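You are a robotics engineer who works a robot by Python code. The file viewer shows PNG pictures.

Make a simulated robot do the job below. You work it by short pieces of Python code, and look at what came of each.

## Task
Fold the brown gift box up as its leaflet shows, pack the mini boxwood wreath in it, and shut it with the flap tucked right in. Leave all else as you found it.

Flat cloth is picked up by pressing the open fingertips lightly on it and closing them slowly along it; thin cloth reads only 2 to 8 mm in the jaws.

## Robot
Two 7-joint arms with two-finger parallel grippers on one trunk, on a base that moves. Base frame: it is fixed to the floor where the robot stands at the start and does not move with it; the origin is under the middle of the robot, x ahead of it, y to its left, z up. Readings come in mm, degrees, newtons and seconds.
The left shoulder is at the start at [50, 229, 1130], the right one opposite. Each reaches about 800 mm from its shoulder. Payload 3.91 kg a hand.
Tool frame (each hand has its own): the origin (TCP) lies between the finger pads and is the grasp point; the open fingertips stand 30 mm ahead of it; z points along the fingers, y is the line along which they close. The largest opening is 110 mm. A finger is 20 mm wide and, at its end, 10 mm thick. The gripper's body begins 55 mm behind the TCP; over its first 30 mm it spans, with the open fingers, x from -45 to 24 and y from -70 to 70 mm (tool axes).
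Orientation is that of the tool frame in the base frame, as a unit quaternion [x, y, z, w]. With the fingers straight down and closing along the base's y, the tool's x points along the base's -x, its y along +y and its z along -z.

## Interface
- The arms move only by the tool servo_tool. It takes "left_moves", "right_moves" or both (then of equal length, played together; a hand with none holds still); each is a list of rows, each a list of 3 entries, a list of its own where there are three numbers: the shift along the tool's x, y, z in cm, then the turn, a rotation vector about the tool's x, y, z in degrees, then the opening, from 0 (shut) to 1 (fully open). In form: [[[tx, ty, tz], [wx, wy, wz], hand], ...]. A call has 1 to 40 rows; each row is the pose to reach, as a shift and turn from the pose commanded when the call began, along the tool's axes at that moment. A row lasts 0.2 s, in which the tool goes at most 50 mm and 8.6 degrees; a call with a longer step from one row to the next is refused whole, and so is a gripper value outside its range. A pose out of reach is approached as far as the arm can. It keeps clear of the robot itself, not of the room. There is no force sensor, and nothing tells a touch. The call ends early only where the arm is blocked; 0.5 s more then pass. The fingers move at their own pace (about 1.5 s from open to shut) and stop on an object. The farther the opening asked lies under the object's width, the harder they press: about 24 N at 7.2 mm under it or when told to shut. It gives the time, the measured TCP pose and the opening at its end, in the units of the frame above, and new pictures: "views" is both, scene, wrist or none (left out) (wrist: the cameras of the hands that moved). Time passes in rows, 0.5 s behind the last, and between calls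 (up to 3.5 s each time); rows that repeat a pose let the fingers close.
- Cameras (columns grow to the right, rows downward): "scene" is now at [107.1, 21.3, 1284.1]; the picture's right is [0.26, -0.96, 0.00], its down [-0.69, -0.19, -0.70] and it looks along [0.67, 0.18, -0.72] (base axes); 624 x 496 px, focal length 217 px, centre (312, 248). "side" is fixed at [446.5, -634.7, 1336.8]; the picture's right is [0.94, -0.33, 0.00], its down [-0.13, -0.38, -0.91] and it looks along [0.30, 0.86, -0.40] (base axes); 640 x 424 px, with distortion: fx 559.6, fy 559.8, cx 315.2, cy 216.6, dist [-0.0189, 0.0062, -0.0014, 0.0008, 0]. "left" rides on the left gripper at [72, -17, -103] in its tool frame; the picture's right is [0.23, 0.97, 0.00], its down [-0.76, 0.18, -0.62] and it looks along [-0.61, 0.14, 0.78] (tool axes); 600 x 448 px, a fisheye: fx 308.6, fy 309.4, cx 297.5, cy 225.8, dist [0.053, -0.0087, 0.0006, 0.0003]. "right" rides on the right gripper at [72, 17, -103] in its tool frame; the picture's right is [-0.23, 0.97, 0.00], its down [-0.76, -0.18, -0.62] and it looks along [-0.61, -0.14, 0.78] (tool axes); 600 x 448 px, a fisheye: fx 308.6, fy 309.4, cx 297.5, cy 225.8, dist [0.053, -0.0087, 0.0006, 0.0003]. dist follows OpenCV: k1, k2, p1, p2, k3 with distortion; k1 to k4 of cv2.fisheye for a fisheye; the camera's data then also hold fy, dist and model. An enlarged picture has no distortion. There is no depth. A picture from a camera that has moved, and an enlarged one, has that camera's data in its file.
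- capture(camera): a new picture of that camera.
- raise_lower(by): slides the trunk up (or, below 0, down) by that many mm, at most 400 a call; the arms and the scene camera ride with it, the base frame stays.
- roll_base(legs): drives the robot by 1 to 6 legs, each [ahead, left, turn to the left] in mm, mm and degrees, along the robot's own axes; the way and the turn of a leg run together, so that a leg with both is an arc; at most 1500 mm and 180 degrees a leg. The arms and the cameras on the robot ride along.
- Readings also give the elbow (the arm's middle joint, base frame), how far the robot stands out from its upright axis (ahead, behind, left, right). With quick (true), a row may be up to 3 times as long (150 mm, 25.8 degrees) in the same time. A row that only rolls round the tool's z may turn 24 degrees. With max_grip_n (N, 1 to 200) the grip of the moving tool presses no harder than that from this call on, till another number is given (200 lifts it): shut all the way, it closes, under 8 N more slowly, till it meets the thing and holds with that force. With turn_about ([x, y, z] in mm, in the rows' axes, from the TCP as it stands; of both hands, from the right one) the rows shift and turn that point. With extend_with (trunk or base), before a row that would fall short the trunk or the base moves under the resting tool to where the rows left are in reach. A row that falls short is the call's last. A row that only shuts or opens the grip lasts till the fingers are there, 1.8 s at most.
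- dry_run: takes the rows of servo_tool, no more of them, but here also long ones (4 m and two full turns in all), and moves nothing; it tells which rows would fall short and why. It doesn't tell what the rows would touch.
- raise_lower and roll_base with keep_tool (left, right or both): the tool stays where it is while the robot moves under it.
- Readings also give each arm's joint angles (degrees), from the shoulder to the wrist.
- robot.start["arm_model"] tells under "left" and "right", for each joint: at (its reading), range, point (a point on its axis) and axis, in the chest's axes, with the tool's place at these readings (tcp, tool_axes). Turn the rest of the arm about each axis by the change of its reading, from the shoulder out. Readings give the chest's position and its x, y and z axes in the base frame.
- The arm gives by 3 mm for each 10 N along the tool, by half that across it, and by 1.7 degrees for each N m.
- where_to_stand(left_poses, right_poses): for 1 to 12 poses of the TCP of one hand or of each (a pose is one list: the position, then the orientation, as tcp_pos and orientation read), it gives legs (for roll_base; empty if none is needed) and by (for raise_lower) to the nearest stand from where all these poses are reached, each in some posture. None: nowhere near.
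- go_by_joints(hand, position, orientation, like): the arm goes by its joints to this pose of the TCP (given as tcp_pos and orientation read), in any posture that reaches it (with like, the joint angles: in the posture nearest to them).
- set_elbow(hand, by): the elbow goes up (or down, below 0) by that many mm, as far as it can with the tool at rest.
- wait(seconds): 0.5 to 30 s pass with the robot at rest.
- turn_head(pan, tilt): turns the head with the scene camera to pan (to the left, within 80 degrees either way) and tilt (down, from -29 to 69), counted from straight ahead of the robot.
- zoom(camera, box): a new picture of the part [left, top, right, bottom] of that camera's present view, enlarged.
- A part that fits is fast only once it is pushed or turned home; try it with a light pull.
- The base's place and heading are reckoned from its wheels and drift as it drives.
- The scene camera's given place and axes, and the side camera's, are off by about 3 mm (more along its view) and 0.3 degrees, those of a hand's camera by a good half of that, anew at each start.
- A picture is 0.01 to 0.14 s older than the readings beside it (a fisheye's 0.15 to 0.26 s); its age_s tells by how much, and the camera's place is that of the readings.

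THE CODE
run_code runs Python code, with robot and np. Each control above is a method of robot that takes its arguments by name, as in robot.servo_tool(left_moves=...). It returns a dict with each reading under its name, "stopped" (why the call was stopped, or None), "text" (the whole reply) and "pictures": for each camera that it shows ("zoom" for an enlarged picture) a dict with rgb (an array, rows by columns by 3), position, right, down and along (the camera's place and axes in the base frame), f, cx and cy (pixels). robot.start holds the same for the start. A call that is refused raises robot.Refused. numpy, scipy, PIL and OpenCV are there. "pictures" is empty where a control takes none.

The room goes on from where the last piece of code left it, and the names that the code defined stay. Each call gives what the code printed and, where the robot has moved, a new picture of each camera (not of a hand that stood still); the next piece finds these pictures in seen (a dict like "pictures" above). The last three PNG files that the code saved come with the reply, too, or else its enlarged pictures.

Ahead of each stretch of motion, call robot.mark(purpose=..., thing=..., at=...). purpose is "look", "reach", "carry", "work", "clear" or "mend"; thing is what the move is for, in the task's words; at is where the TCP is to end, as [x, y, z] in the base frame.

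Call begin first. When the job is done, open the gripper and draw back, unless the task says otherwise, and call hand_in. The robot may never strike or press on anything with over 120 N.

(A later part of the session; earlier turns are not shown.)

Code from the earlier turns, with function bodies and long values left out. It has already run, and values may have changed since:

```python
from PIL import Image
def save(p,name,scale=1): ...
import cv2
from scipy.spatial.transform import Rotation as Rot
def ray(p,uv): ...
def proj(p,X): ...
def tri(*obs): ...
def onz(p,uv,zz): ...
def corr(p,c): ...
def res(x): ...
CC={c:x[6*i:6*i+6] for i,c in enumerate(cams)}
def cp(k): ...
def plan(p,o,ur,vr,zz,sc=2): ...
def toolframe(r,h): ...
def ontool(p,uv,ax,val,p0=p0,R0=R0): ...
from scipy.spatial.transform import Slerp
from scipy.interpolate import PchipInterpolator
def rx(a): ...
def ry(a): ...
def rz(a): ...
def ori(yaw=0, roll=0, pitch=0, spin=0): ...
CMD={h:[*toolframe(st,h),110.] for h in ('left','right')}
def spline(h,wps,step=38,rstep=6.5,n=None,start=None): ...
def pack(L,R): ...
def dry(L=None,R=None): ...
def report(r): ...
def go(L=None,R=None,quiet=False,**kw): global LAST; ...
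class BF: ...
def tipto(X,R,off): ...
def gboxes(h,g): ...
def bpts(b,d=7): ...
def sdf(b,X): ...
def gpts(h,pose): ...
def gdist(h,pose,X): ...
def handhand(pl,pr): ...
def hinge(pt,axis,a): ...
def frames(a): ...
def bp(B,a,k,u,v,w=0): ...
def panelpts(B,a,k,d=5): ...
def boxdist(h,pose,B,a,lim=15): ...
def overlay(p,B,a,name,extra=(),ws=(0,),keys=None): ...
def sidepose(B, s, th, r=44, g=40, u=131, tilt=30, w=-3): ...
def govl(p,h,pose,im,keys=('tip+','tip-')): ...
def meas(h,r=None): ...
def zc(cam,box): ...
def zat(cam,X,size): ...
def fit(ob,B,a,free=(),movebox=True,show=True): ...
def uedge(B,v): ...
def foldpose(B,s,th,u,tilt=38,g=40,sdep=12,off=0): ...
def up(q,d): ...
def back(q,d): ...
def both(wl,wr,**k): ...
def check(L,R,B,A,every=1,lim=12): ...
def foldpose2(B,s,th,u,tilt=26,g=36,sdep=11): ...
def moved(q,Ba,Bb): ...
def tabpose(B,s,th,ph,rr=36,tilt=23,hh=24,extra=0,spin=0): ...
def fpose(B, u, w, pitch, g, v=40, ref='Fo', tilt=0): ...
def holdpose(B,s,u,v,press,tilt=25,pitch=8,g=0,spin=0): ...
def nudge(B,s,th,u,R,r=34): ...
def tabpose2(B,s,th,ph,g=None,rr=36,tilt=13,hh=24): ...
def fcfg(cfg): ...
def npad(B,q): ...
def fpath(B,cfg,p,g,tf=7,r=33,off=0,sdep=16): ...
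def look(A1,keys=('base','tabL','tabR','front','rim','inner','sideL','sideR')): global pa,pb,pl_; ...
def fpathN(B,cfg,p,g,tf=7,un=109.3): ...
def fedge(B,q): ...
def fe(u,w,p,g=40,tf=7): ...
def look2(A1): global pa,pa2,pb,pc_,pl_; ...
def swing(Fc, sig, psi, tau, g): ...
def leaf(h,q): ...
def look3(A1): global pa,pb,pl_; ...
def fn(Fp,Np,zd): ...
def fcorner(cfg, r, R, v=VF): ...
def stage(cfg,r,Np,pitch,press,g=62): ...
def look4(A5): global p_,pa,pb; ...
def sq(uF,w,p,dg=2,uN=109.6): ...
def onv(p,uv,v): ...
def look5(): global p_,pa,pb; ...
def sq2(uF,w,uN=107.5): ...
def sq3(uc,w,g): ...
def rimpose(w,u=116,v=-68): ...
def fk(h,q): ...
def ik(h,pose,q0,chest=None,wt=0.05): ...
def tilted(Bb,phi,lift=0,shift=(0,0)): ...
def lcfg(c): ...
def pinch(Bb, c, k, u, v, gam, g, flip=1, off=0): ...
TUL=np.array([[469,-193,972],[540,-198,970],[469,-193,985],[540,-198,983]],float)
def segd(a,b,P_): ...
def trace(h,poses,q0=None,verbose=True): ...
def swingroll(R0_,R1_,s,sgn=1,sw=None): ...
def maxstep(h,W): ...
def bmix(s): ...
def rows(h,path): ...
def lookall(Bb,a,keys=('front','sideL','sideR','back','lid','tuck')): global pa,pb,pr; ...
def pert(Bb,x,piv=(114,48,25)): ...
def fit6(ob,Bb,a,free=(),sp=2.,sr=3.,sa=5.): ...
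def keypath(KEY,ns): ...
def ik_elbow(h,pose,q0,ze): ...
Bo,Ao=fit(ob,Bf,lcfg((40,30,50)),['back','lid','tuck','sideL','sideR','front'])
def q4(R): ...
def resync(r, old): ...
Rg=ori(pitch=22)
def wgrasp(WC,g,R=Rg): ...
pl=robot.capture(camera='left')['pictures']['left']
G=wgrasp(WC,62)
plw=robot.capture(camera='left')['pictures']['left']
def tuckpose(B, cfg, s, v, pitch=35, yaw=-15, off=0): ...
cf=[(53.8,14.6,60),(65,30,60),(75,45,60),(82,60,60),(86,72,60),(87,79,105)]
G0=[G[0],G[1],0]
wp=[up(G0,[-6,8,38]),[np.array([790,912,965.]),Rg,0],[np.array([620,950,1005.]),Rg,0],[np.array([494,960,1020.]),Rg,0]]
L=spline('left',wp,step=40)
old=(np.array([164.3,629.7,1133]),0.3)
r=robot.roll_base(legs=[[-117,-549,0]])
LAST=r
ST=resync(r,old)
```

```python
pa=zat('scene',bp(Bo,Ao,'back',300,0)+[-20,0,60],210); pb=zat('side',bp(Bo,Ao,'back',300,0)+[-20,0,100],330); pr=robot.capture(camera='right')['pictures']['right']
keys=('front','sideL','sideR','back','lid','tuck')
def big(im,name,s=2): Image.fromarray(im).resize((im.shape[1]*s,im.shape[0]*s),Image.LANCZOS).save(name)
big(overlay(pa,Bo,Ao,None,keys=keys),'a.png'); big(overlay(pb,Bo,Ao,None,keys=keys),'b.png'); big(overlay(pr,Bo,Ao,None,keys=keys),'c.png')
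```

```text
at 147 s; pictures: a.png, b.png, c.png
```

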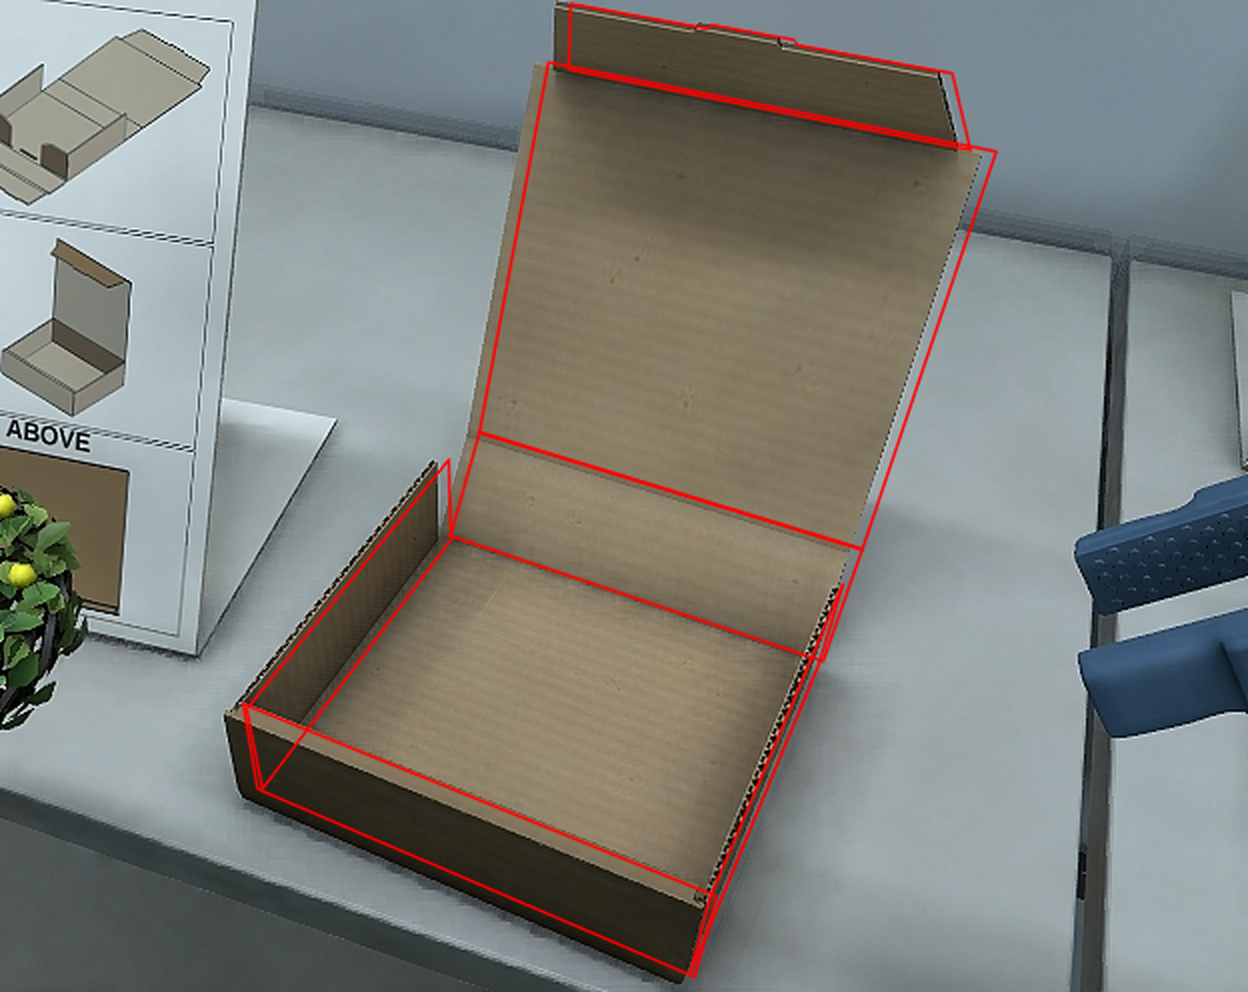

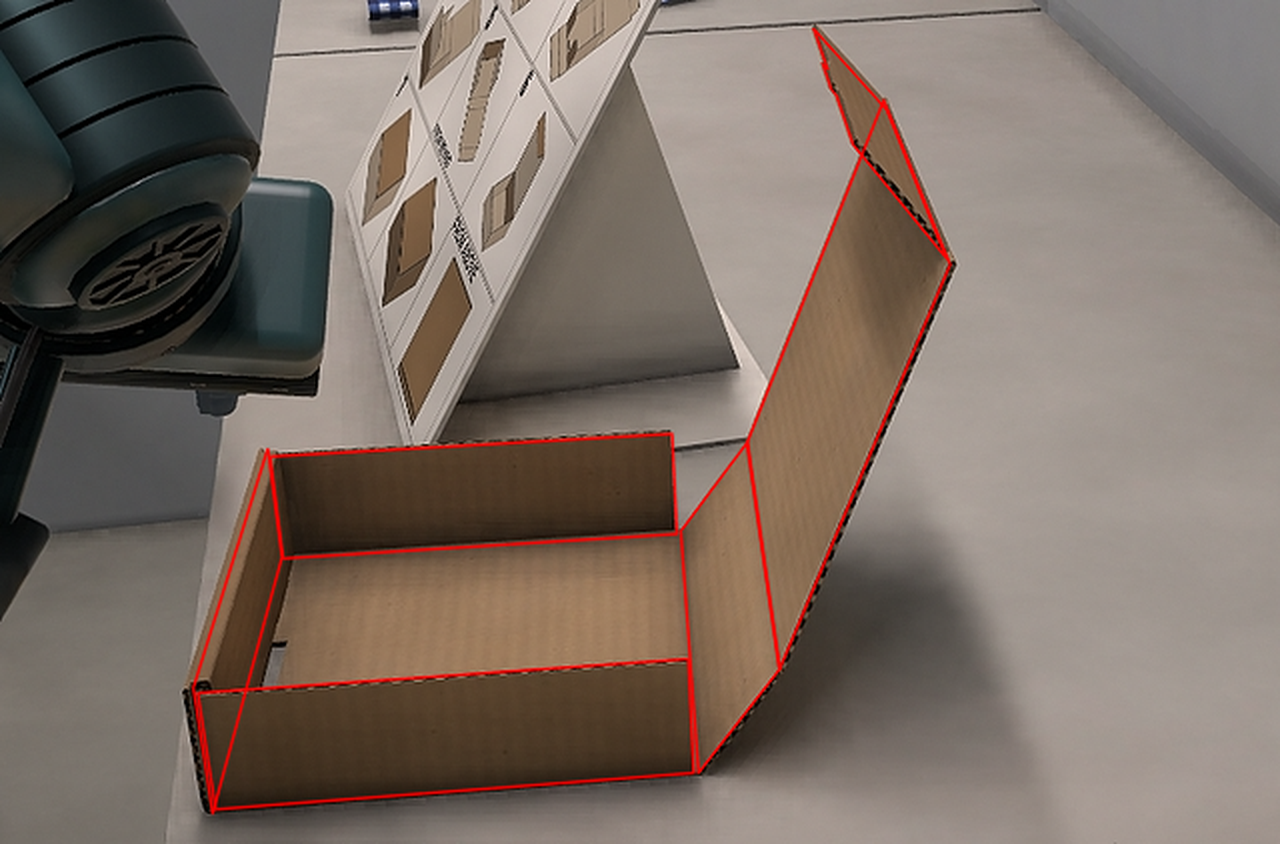

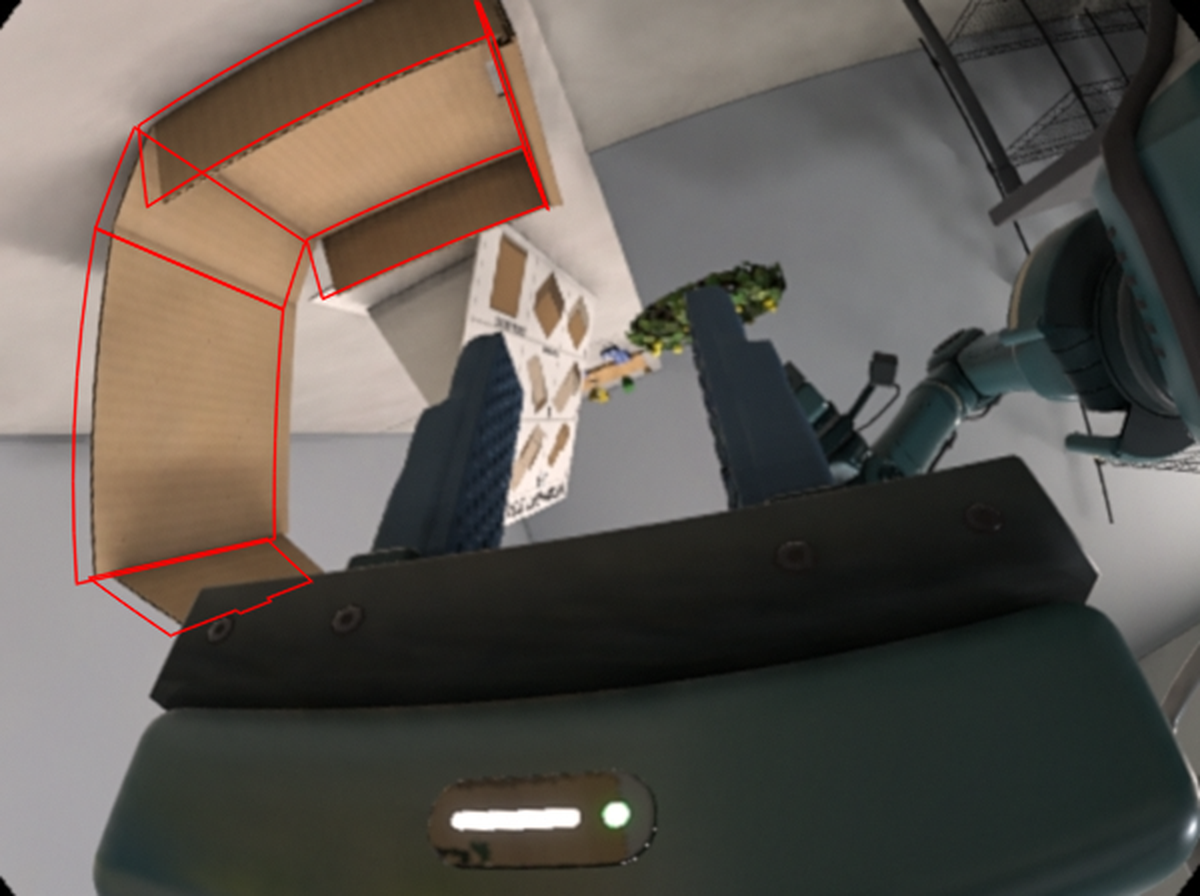

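```python
h2=lambda u,v:np.array([u,v])/2-0.25
ob=[(pa,h2(226,715),('front',55.0,97,-3)),(pa,h2(243,797),('front',111,97,-3)),(pa,h2(683,984),('front',111,-97,-3)),(pa,h2(705,906),('front',55.0,-97,-3)),
    (pa,h2(437,463),('sideL',290,147.3,0)),(pa,h2(979,153),('lid',519.6,-96.2,0)),(pa,h2(536,65),('lid',519.6,96.2,0)),(pa,h2(555,6),('tuck',570.4,75.1,0)),(pa,h2(938,76),('tuck',570.4,-75.1,0)),
    (pa,h2(469,436),('lid',347.3,96.2,0)),(pa,h2(849,549),('lid',347.3,-96.2,0)),
    (pr,h2(97,577),('lid',519.6,-96.2,0)),(pr,h2(286,535),('lid',519.6,96.2,0)),(pr,h2(335,293),('sideL',290,147.3,0)),(pr,h2(163,200),('sideR',290,-147.3,0)),(pr,h2(562,203),('front',55,97,-3))]
B2,A2=fit(ob,Bo,Ao)
B2b,A2b=fit(ob,Bo,Ao,free=('back','lid','tuck'))
fit(ob[:11],Bo,Ao); fit(ob[11:],Bo,Ao)
print(B2(200,0,0)-Bo(200,0,0))
big(overlay(pa,B2,A2,None,keys=keys),'a.png'); big(overlay(pr,B2,A2,None,keys=keys),'c.png')
```

```text
B [321.54 196.8  852.8 ] -10.68 {'sideL': 88.5, 'sideR': 90.2, 'tabL': 90.0, 'tabR': 90.0, 'front': 90.1, 'rim': 88.0, 'inner': 92.0, 'back': 53.8, 'lid': 14.6, 'tuck': 60.0} res mm [-0.8  0.5 -1.2  2.7 -0.4  2.7 -0.5  1.  -1.2  0.9  0.7  0.2 -2.2  0.2 -0.9  0.3 -0.8 -0.2 -1.9  0.7  0.3  1.8 -4.5  1.3 -1.3  0.2 -2.1  2.4 -2.1
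  2.4 -0.4  2.9]
B [321.87 197.04 852.8 ] -10.8 {'sideL': 88.5, 'sideR': 90.2, 'tabL': 90.0, 'tabR': 90.0, 'front': 90.1, 'rim': 88.0, 'inner': 92.0, 'back': 52.1, 'lid': 17.8, 'tuck': 57.7} res mm [-0.6  0.2 -0.9  2.4 -0.4  2.6 -0.5  1.  -0.7  0.7  0.9  1.  -2.7  0.6 -1.1 -0.2 -0.5 -0.4 -0.8  0.7  0.8  1.8 -3.   1.2  0.5  0.1 -2.7  2.5 -2.4
  2.3 -0.9  3.1]
B [323.55 196.92 852.8 ] -10.79 {'sideL': 88.5, 'sideR': 90.2, 'tabL': 90.0, 'tabR': 90.0, 'front': 90.1, 'rim': 88.0, 'inner': 92.0, 'back': 53.8, 'lid': 14.6, 'tuck': 60.0} res mm [ 0.1 -1.  -0.2  1.1 -0.   1.1 -0.2 -0.5 -0.2 -0.3  1.3 -0.6 -1.  -0.6  0.2 -0.4 -0.2 -0.9 -0.8 -0.4  0.8  0.7]
B [318.66 197.84 852.8 ] -10.84 {'sideL': 88.5, 'sideR': 90.2, 'tabL': 90.0, 'tabR': 90.0, 'front': 90.1, 'rim': 88.0, 'inner': 92.0, 'back': 53.8, 'lid': 14.6, 'tuck': 60.0} res mm [-2.8  0.4  0.7 -0.6  0.2  1.2  0.4  0.5  2.3  2. ]
[-5.04  4.07  0.  ]
at 147 s; pictures: a.png, c.png
```

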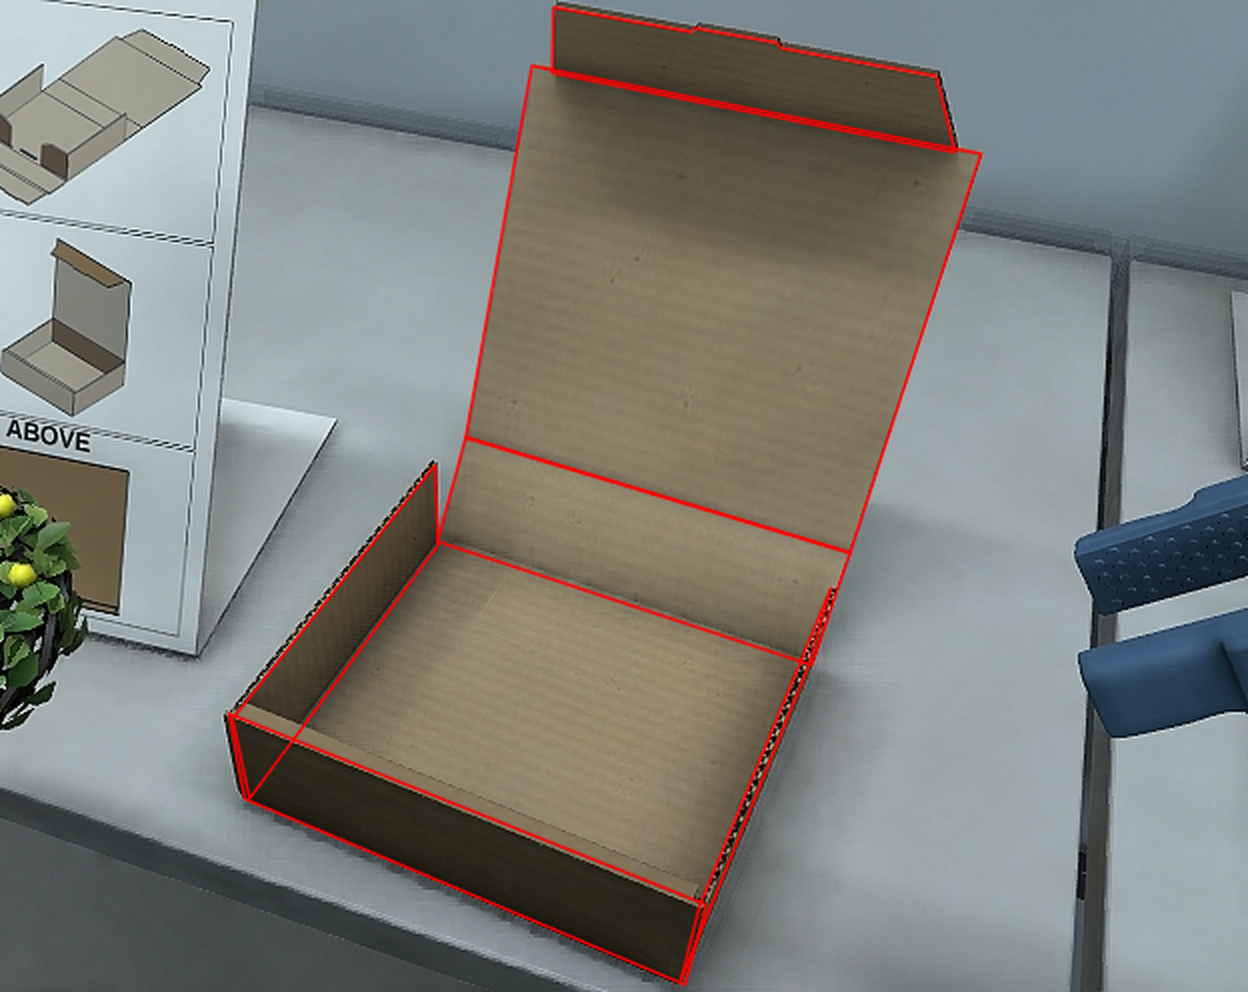

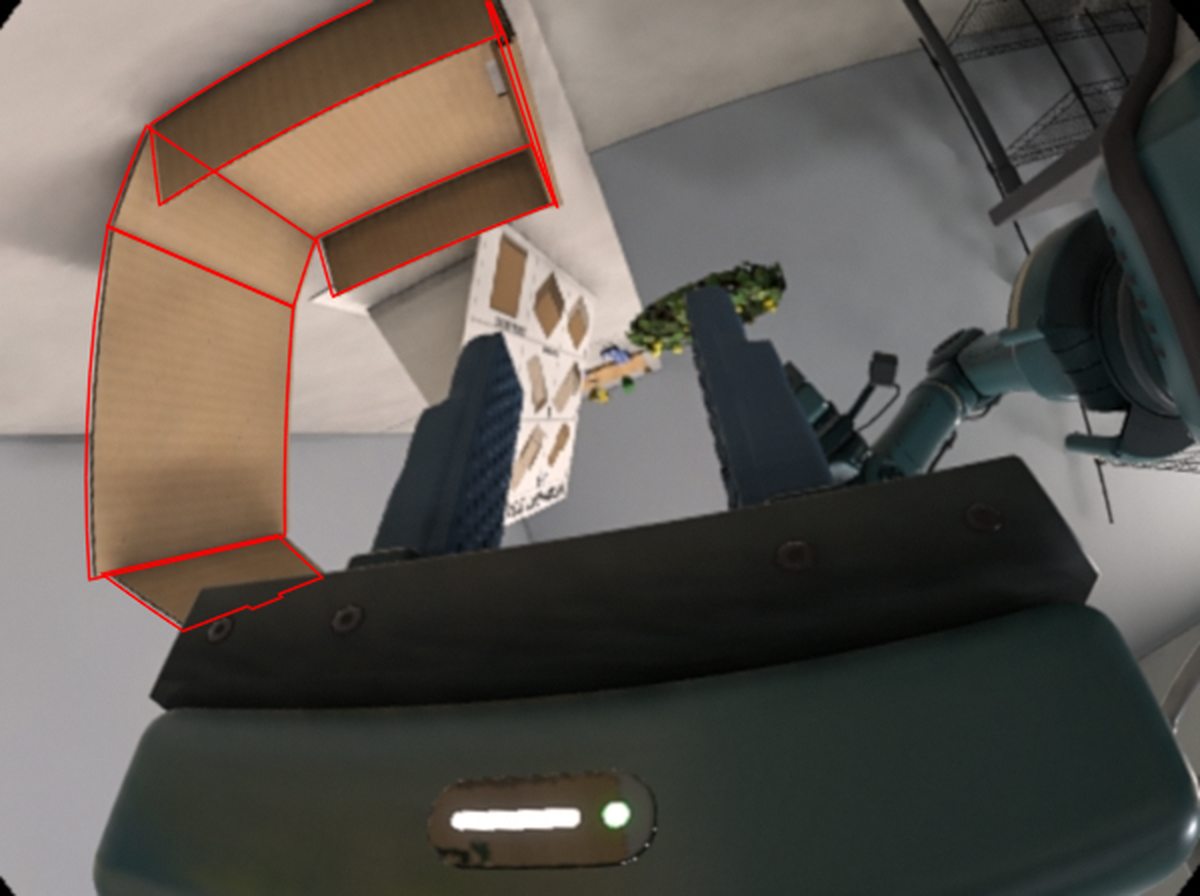

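```python
B2=BF((322.7,197.0),-10.8); A2=dict(Ao)
# bring the side camera into the present wheel frame
ps0=robot.capture(camera='side')['pictures']['side']; pos0=np.array(ps0['position'],float)
CCd_old=np.array(CC['d'],float).copy()
newpos=B2(*Bo.inv(pos0+CCd_old[:3])); Rn=B2.R@Bo.R.T@Rot.from_rotvec(np.radians(CCd_old[3:])).as_matrix()
CC['d']=np.r_[newpos-pos0,np.degrees(Rot.from_matrix(Rn).as_rotvec())]
CMD['left'][0]=CMD['left'][0]+[1.5,-1.2,0]; CMD['right'][0]=CMD['right'][0]+[0.5,0,0.7]
Rw=B2.R@Rg
PL=[B2(202,49,34.2),Rw,0]
wp=[[np.array([462,270,1000.]),rz(-7)@Rg,0],[B2(198,49,108),Rw,0],[B2(201.5,49,70),Rw,0],PL]
L=spline('left',wp,step=32)
def wre(q):
    c=q[0]+q[1]@Rg.T@np.array([9.5,-52,-19]); return B2.inv(c)
for l in L: print(wre(l).round(),leaf('left',l),boxdist('left',l,B2,A2),handhand(l,CMD['right'])[0])
print(boxdist('left',[PL[0],Rw,48],B2,A2))
dry(L)
```

```text
[ 39. 159. 148.] 178.0 {} 311.6
[ 52. 140. 147.] 168.4 {} 290.5
[ 69. 118. 145.] 155.5 {} 266.1
[ 86.  98. 142.] 141.4 {} 243.3
[103.  78. 137.] 126.2 {} 222.3
[121.  60. 132.] 112.2 {} 203.3
[140.  43. 127.] 102.3 {} 186.0
[164.  25. 120.] 96.1 {} 165.7
[188.   8. 109.] 97.8 {} 148.2
[205.  -2.  95.] 88.0 {} 138.6
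[210.  -3.  74.] 77.1 {} 137.9
[211.  -3.  45.] 65.9 {} 141.2
[211.  -3.  23.] 58.9 {'base': (10.7, 'tip+')} 147.2
[212.  -3.  15.] 56.8 {'base': (3.2, 'tip+')} 149.8
{'base': (3.2, 'tip+'), 'sideL': (7.9, 'fin+')}
every row is in reach
at 147 s; pictures: scene, side
```

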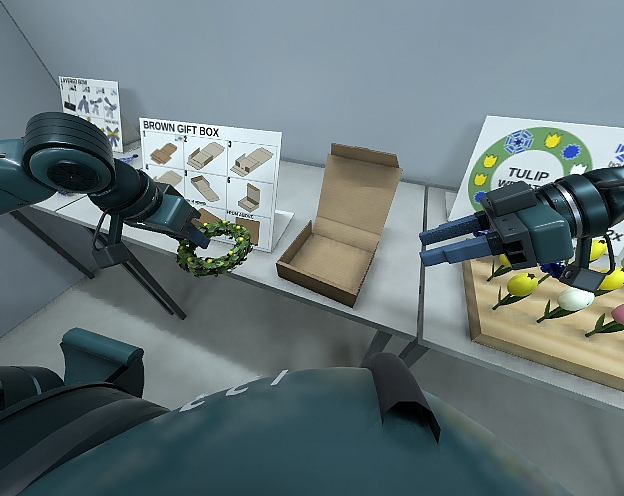

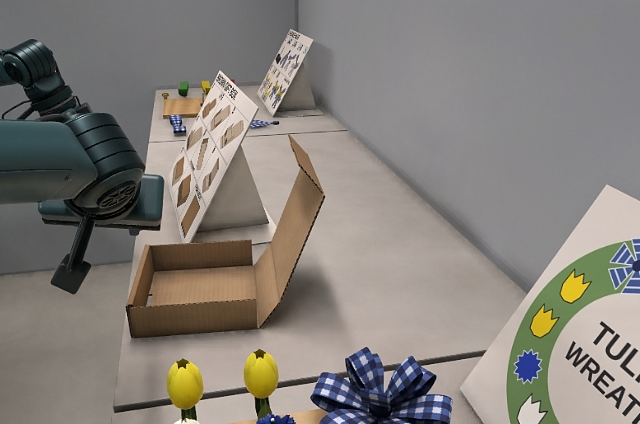

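```python
robot.mark(purpose='carry',thing='mini boxwood wreath',at=PL[0].round().tolist())
r=go(L=L)
pa=zat('scene',B2(210,0,30),150); save(pa,'a.png')
```

```text
left pos [531.8 206.2 885.8] err [ 1.5  -1.08 -1.2 ] rot err [ 0.16 -0.03 -0.28] gap 33.4 q [86.2, 40.0, -98.9, 110.0, 63.2, -70.1, 64.4] elbow [343.0, 493.6, 1115.6]
right pos [ 413.5  -16.  1079.5] err [ 0.28 -0.53  0.8 ] rot err [ 0.11 -0.18  0.15] gap 43.2 q [139.4, 53.8, -136.4, 123.2, -18.5, 38.4, 124.9] elbow [239.0, -392.7, 1272.5]
t 149.7 stopped None chest [47.5, 75.9, 1134.1]
at 150 s; pictures: scene, left, side, a.png
```

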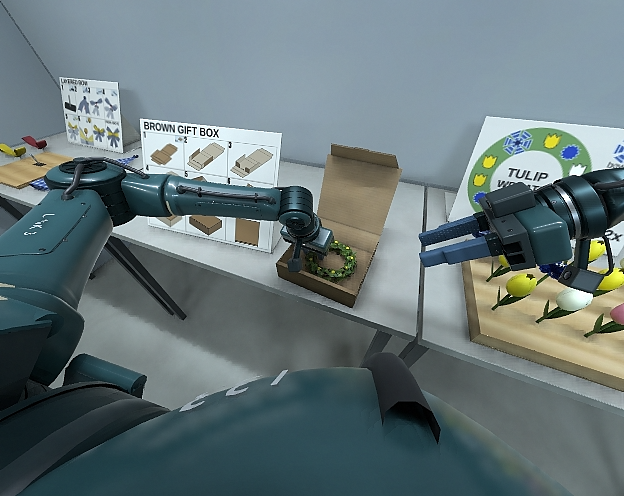

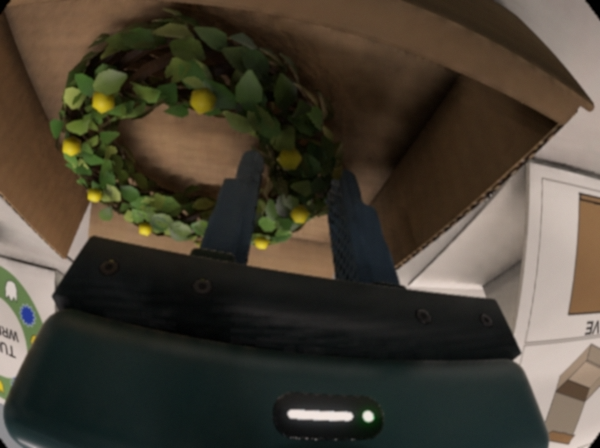

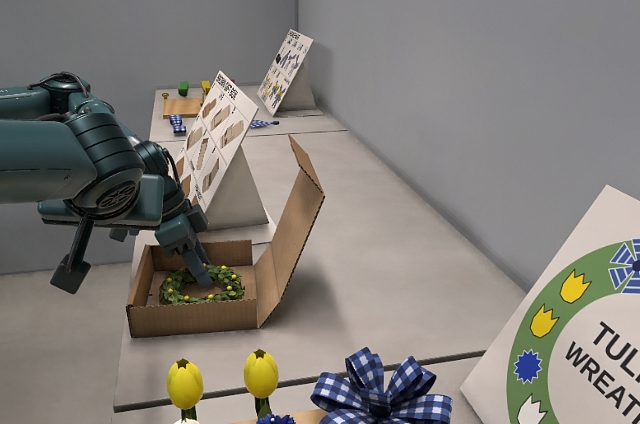

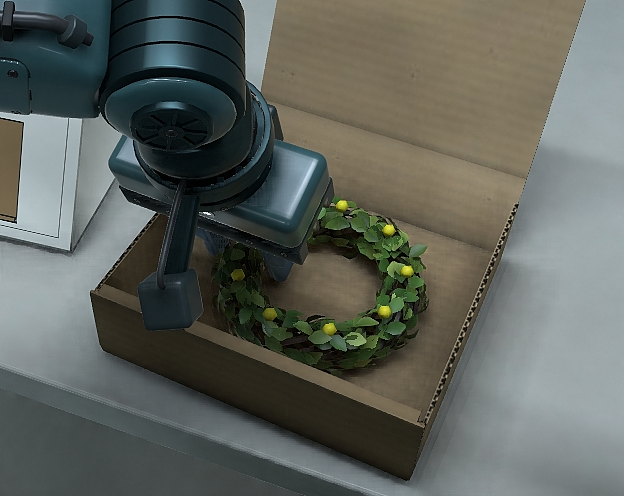

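```python
c0=(53.3,15.8,60)
PR=pinch(B2,c0,'lid',440,-66,38,40,1)
Rwait=B2.R@ori(yaw=-12,pitch=16)
WAIT=[tipto(B2(58,-15,150),Rwait,[0,0,30]),Rwait,0]
Lo=[PL[0],Rw,48]
L1=spline('left',[[B2(196,47,80),Rw,48],[B2(140,30,140),B2.R@ori(yaw=-5,pitch=20),30],WAIT],start=Lo,step=32)
R1=spline('right',[[np.array([540,-45,1075.]),Slerp([0,1],Rot.from_matrix([CMD['right'][1],PR[1]]))(0.6).as_matrix(),42],back(PR,62),PR],step=34)
n=max(len(L1),len(R1)); print(len(L1),len(R1))
L=[Lo]+L1; R=[list(CMD['right'])]+R1
check(L,R,B2,lcfg(c0))
trace('right',R1[::2]); trace('left',L1[::2])
dry(L,R)
```

```text
10 13
0 (149.8, 'body', 'tip-') L {'base': (3.2, 'tip+'), 'sideL': (8.4, 'fin+')} R {}
1 (147.6, 'body', 'tip-') L {'base': (11.8, 'tip+'), 'sideL': (8.8, 'fin+')} R {}
2 (145.9, 'body', 'tip-') L {} R {}
3 (148.4, 'body', 'tip+') L {} R {}
4 (146.5, 'body', 'tip+') L {} R {}
5 (153.8, 'body', 'tip+') L {} R {}
6 (176.7, 'body', 'tip+') L {} R {}
7 (209.7, 'rail', 'tip+') L {} R {}
8 (246.5, 'block', 'tip+') L {} R {}
9 (281.4, 'block', 'tip+') L {} R {}
10 (292.2, 'tip-', 'tip+') L {} R {}
11 (282.3, 'tip-', 'tip+') L {} R {}
12 (271.3, 'tip-', 'tip+') L {} R {}
13 (267.1, 'tip+', 'tip+') L {} R {}
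[ 138   53 -136  121  -18   40  124] e 0.0 elbow [ 240. -393. 1272.] wrist [ 427. -170. 1194.] tulip 82
[ 132   50 -133  108  -14   47  120] e 0.0 elbow [ 263. -382. 1263.] wrist [ 482. -189. 1191.] tulip 54
[ 125   44 -130   93  -10   55  118] e 0.0 elbow [ 296. -359. 1255.] wrist [ 541. -198. 1188.] tulip 57
[ 116   35 -127   73   -6   63  115] e 0.0 elbow [ 341. -316. 1238.] wrist [ 609. -193. 1177.] tulip 55
[ 105   22 -125   48   -3   73  114] e 0.0 elbow [ 384. -254. 1201.] wrist [ 671. -176. 1156.] tulip 73
[ 101   16 -124   42   -3   72  114] e 0.0 elbow [ 396. -225. 1180.] wrist [ 681. -145. 1128.] tulip 78
[  99   14 -124   43   -2   67  114] e 0.0 elbow [ 400. -211. 1171.] wrist [ 678. -114. 1108.] tulip 85
[ 87  41 -98 111  64 -71  65] e 0.0 elbow [ 344.  494. 1119.] wrist [ 460.  221. 1072.] tulip 316
[ 92  42 -95 115  71 -76  64] e 0.0 elbow [ 340.  499. 1142.] wrist [ 450.  220. 1122.] tulip 317
[ 97  45 -92 123  78 -81  65] e 0.0 elbow [ 331.  508. 1163.] wrist [ 412.  219. 1165.] tulip 320
[101  45 -88 130  85 -85  67] e 0.0 elbow [ 328.  508. 1179.] wrist [ 371.  211. 1194.] tulip 324
[104  42 -85 136  92 -87  73] e 0.0 elbow [ 334.  497. 1195.] wrist [ 328.  197. 1213.] tulip 327
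every row is in reach
at 150 s; pictures: scene, side
```

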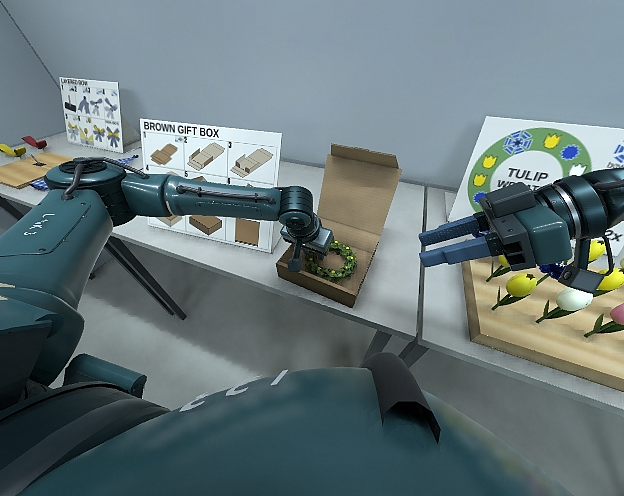

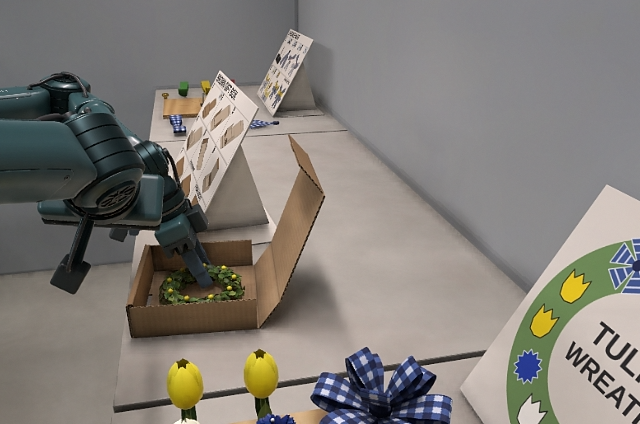

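```python
psd=corr(robot.capture(camera='side')['pictures']['side'],CC['d'])
im=np.ascontiguousarray(psd['rgb']).copy()
cfs=[c0,(65,30,60),(75,45,60),(82,60,60),(86,72,60)]
for ps_ in R1[4::2]+[pinch(B2,c,'lid',440,-66,38,0,1) for c in cfs]:
    X=np.vstack(list(gpts('right',ps_).values())); i=X[:,2].argmin(); Y=X[X[:,1]<-120]
    print(X[i].round(), Y[Y[:,2].argmin()].round() if len(Y) else None)
    for q_ in proj(psd,X[::7]): cv2.circle(im,(int(q_[0]),int(q_[1])),0,(255,0,0),-1)
big(im,'a.png')
```

```text
[ 557.  -31. 1042.] [ 512. -172. 1048.]
[ 621.  -26. 1032.] [ 575. -166. 1039.]
[ 681.   -8. 1011.] [ 633. -147. 1019.]
[690.  23. 984.] [ 642. -121.  996.]
[686.  54. 963.] [ 641. -123.  998.]
[668.  58. 970.] [ 641. -123.  998.]
[545. -67. 981.] [ 614. -121. 1088.]
[507. -60. 956.] [ 425. -124. 1066.]
[487. -56. 925.] [ 361. -122. 1006.]
[429.   6. 892.] [ 350. -120.  976.]
at 150 s; pictures: a.png
```

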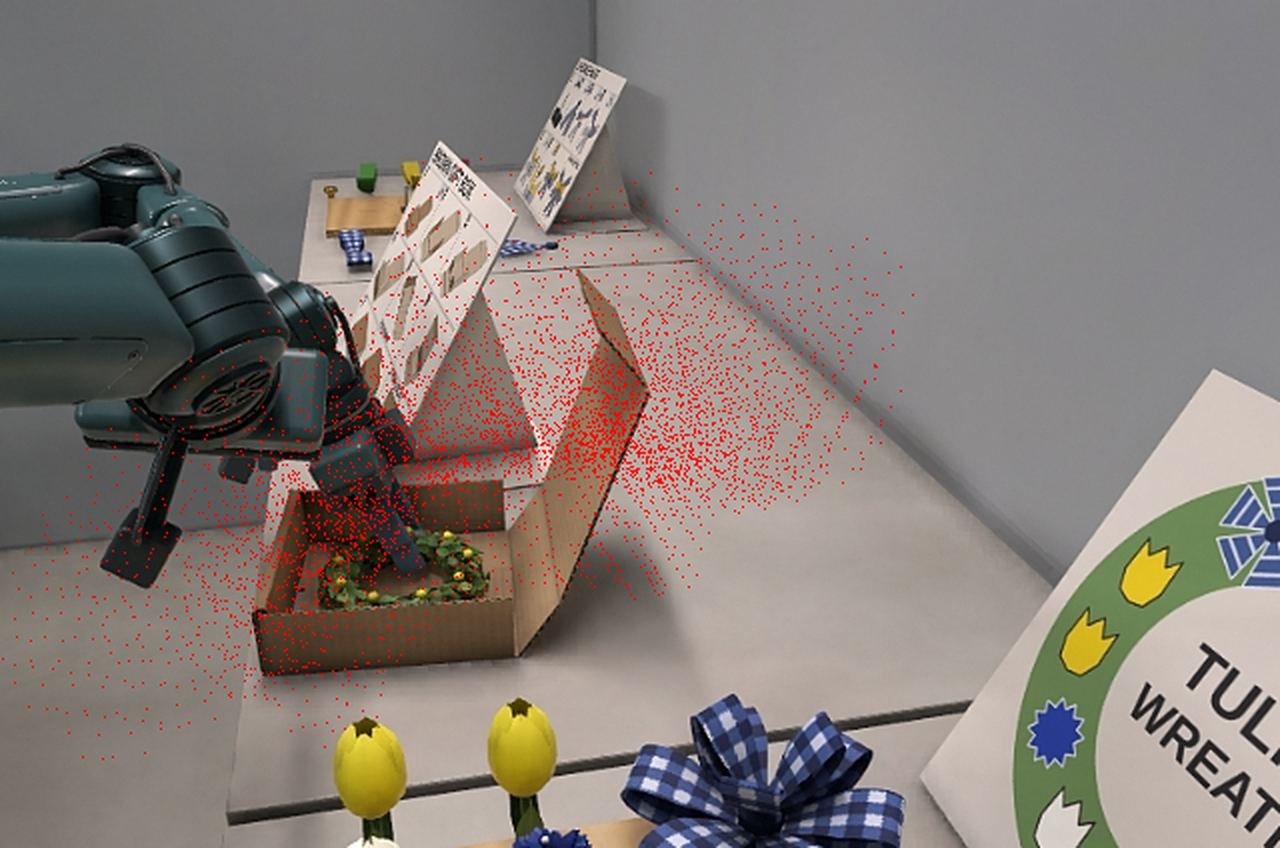

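```python
robot.mark(purpose='clear',thing='mini boxwood wreath',at=WAIT[0].round().tolist())
r=go(L=[Lo],quiet=True); print(r['left_finger_gap'])
robot.mark(purpose='reach',thing='lid of the brown gift box',at=PR[0].round().tolist())
r=go(L=L1,R=R1,max_grip_n=200)
pa=zat('scene',bp(B2,A2,'back',300,0)+[-20,0,60],220); pb=zat('side',bp(B2,A2,'back',300,0)+[-20,0,100],330); pr=robot.capture(camera='right')['pictures']['right']
big(overlay(pa,B2,A2,None,keys=keys),'a.png'); big(overlay(pr,B2,A2,None,keys=keys),'c.png')
```

```text
48.2
left pos [ 367.6  173.7 1031.5] err [-1.64 -0.9  -0.14] rot err [ 0.37 -0.27 -0.1 ] gap 0.1 q [105.1, 40.5, -85.5, 136.5, 92.9, -87.2, 73.5] elbow [334.7, 493.6, 1197.9]
right pos [666.1  41.6 999.4] err [1.51 0.67 1.16] rot err [ 0.12 -0.16  0.24] gap 41.0 q [96.6, 15.9, -115.6, 43.3, -11.4, 67.8, 117.4] elbow [402.3, -216.3, 1157.4]
t 153.4 stopped None chest [47.2, 75.5, 1133.8]
at 153 s; pictures: scene, right, left, side, a.png, c.png
```

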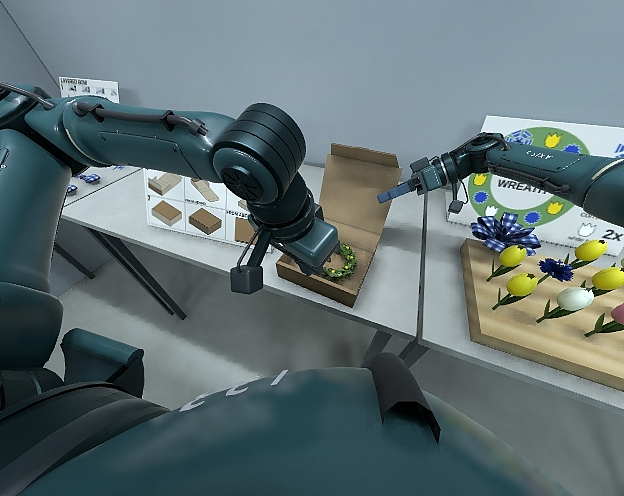

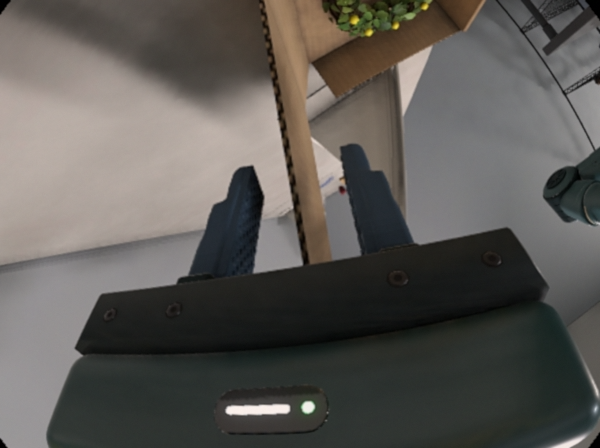

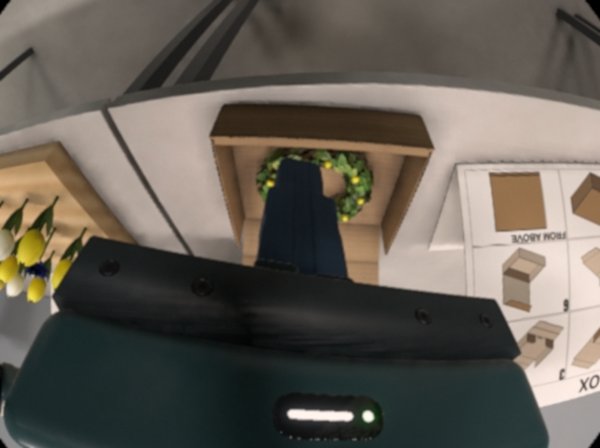

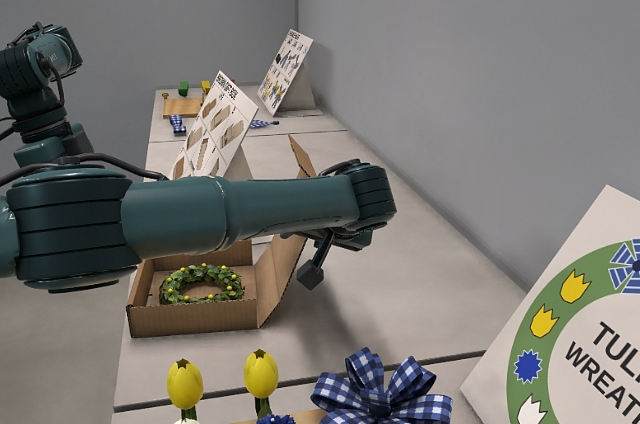

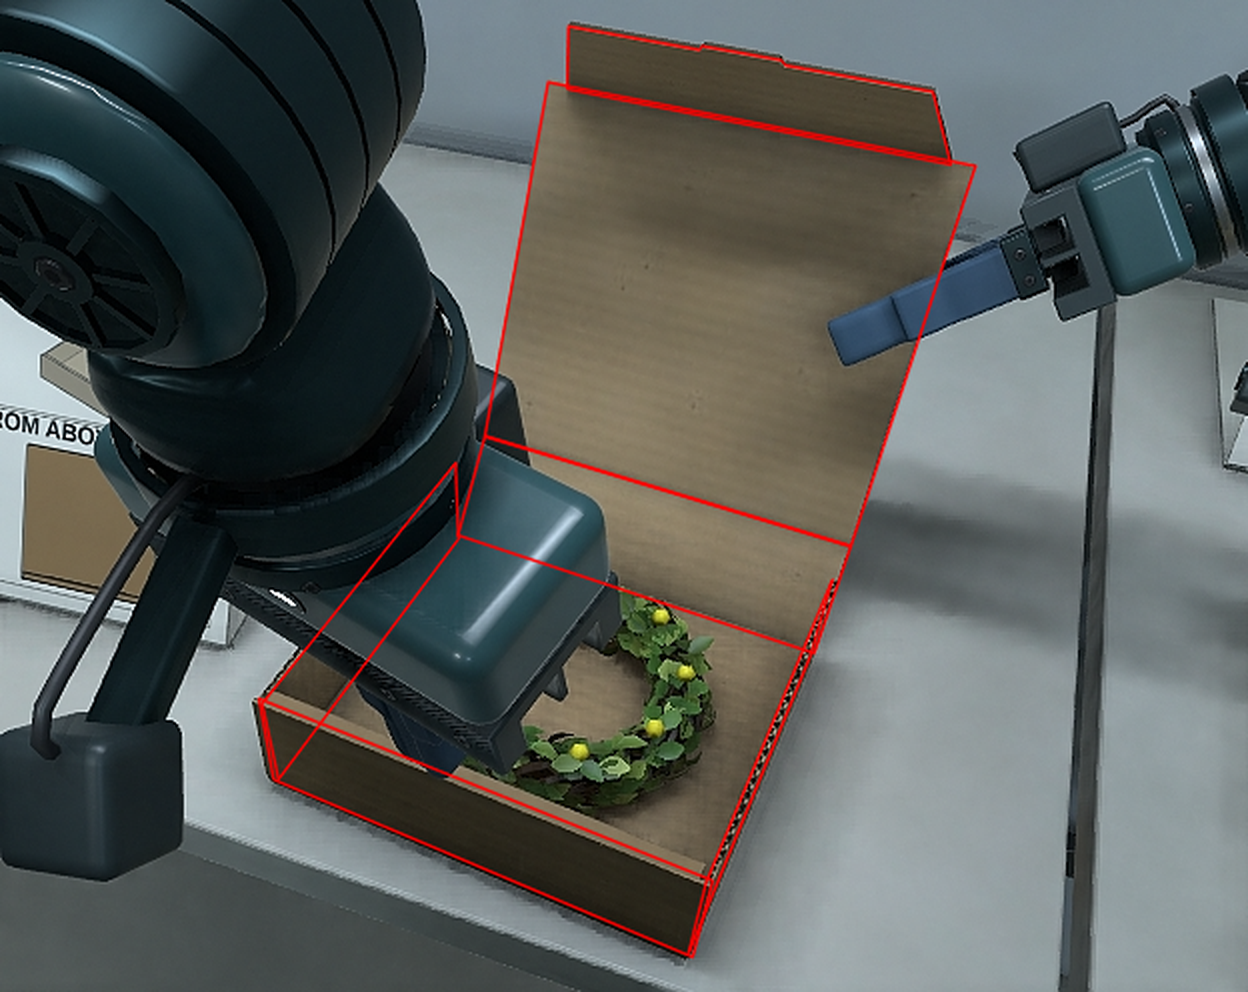

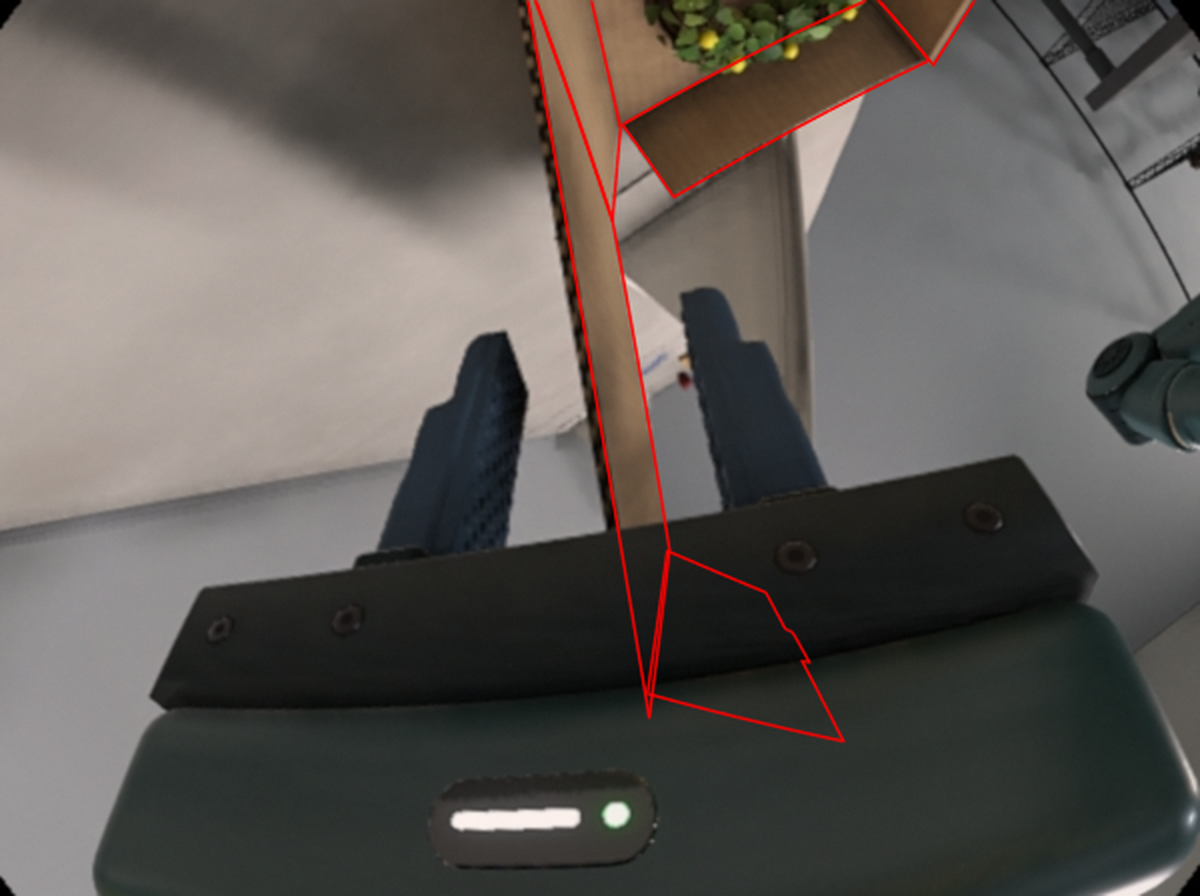

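```python
def cpath(cs,n):
    cs=np.array(cs,float); tot=cs[:,0]+cs[:,1]; s=np.arange(1,n+1)/n; a=min(.5,max(.12,1.8/n))
    e=np.where(s<a,s*s/(2*a),np.where(s>1-a,1-a-(1-s)**2/(2*a),s-a/2))/(1-a)
    return PchipInterpolator(tot,cs)(tot[0]+e*(tot[-1]-tot[0]))
CS=cpath([c0,(68,30,60),(77,46,60),(84,62,60),(87,72,60)],17)
hold=lambda c,B=None,g=0:pinch(B or B2,c,'lid',440,-66,38,g,1)
R=[hold(c0)]+[hold(c) for c in CS]
As=[lcfg(c0)]+[lcfg(c) for c in CS]
for i in range(0,len(R),2): print(i,handhand(CMD['left'],R[i]),boxdist('left',CMD['left'],B2,As[i],60),boxdist('right',R[i],B2,As[i],20))
trace('right',R[::2]+[R[-1],hold((88,79,100))])
dry(R=R+[hold((87.5,75,100)),hold((88,79,100))])
```

```text
0 (271.1, 'block', 'rail') {} {'lid': (-1.5, 'fin+')}
2 (250.2, 'block', 'body') {} {'lid': (-1.5, 'fin+')}
4 (209.7, 'block', 'body') {} {'lid': (-1.5, 'fin+')}
6 (176.5, 'block', 'body') {} {'lid': (-1.5, 'fin+')}
8 (154.0, 'rail', 'body') {} {'lid': (-1.5, 'fin+')}
10 (132.6, 'rail', 'wrist') {} {'lid': (-1.5, 'fin+')}
12 (120.8, 'tip-', 'block') {'tuck': (58.6, 'tip+')} {'lid': (-1.5, 'fin+')}
14 (108.7, 'tip-', 'block') {'tuck': (47.2, 'tip+')} {'lid': (-1.5, 'fin+')}
16 (108.8, 'tip-', 'block') {} {'lid': (-1.5, 'fin+')}
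[  96   15 -116   43  -11   68  117] e 0.0 elbow [ 400. -218. 1159.] wrist [ 678. -114. 1108.] tulip 80
[ 100   20 -116   56  -14   58  116] e 0.0 elbow [ 391. -244. 1177.] wrist [ 653. -109. 1117.] tulip 81
[ 106   27 -119   75  -20   41  115] e 0.0 elbow [ 373. -279. 1203.] wrist [ 601.  -99. 1127.] tulip 76
[ 112   31 -123   91  -27   25  115] e 0.0 elbow [ 357. -297. 1226.] wrist [ 550.  -90. 1127.] tulip 76
[ 119   30 -132  103  -32    8  114] e 0.0 elbow [ 345. -296. 1255.] wrist [ 501.  -80. 1116.] tulip 76
[ 126   25 -142  113  -32  -12  110] e 0.0 elbow [ 340. -271. 1288.] wrist [ 456.  -72. 1095.] tulip 78
[ 127   18 -149  120  -28  -32  101] e 0.0 elbow [ 345. -238. 1300.] wrist [ 416.  -64. 1066.] tulip 78
[ 124   12 -152  125  -27  -51   91] e 0.0 elbow [ 361. -210. 1288.] wrist [ 383.  -58. 1029.] tulip 79
[ 118    8 -154  125  -28  -65   82] e 0.0 elbow [ 378. -188. 1261.] wrist [362. -54. 992.] tulip 83
[ 117    7 -154  125  -28  -67   81] e 0.0 elbow [ 381. -185. 1257.] wrist [360. -53. 987.] tulip 84
[ 111    4 -156  123  -30  -77   75] e 0.0 elbow [ 392. -170. 1230.] wrist [350. -51. 957.] tulip 86
every row is in reach
at 153 s; pictures: scene, side
```

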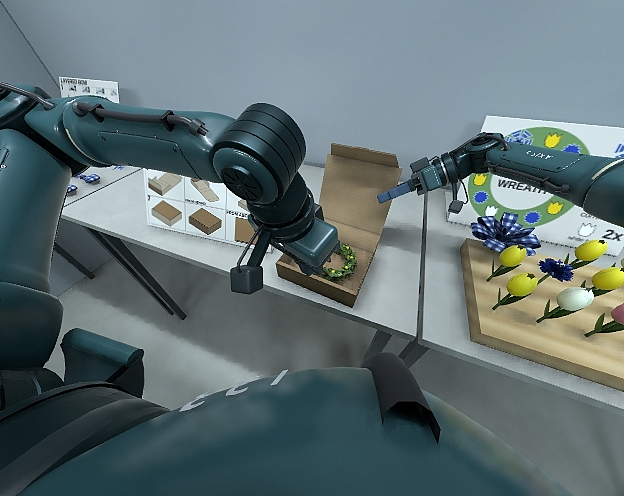

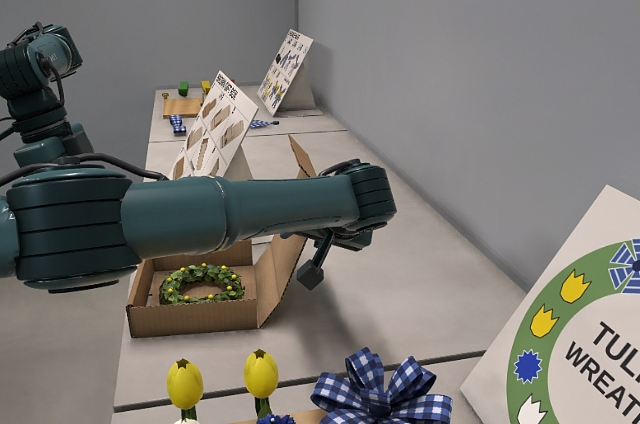

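```python
robot.mark(purpose='work',thing='lid of the brown gift box',at=R[-1][0].round().tolist())
r=go(R=R)
c1=(87,72,60); A1=lcfg(c1)
def look3(B,a,ks=keys,size=200):
    global pa,pb,pr,pl
    pa=zat('scene',B(170,0,60),size); pb=zat('side',B(200,0,60),230); pr=robot.capture(camera='right')['pictures']['right']; pl=robot.capture(camera='left')['pictures']['left']
    big(overlay(pa,B,a,None,keys=ks),'a.png'); big(overlay(pb,B,a,None,keys=ks),'b.png'); big(overlay(pl,B,a,None,keys=ks),'c.png')
look3(B2,A1)
```

```text
left pos [ 367.7  173.6 1031.4] err [-1.54 -1.   -0.24] rot err [ 0.37 -0.27 -0.1 ] gap 0.1 q [105.0, 40.4, -85.6, 136.5, 92.7, -87.1, 73.6] elbow [334.7, 493.6, 1197.9]
right pos [496.7  73.8 944.6] err [ 1.6   0.54 -0.46] rot err [ 0.07 -0.07  0.22] gap 2.3 q [109.3, 20.1, -144.7, 125.0, -29.1, -60.3, 66.5] elbow [383.9, -246.1, 1215.2]
t 157.7 stopped None chest [47.9, 74.9, 1134.7]
at 158 s; pictures: scene, right, side, a.png, b.png, c.png
```

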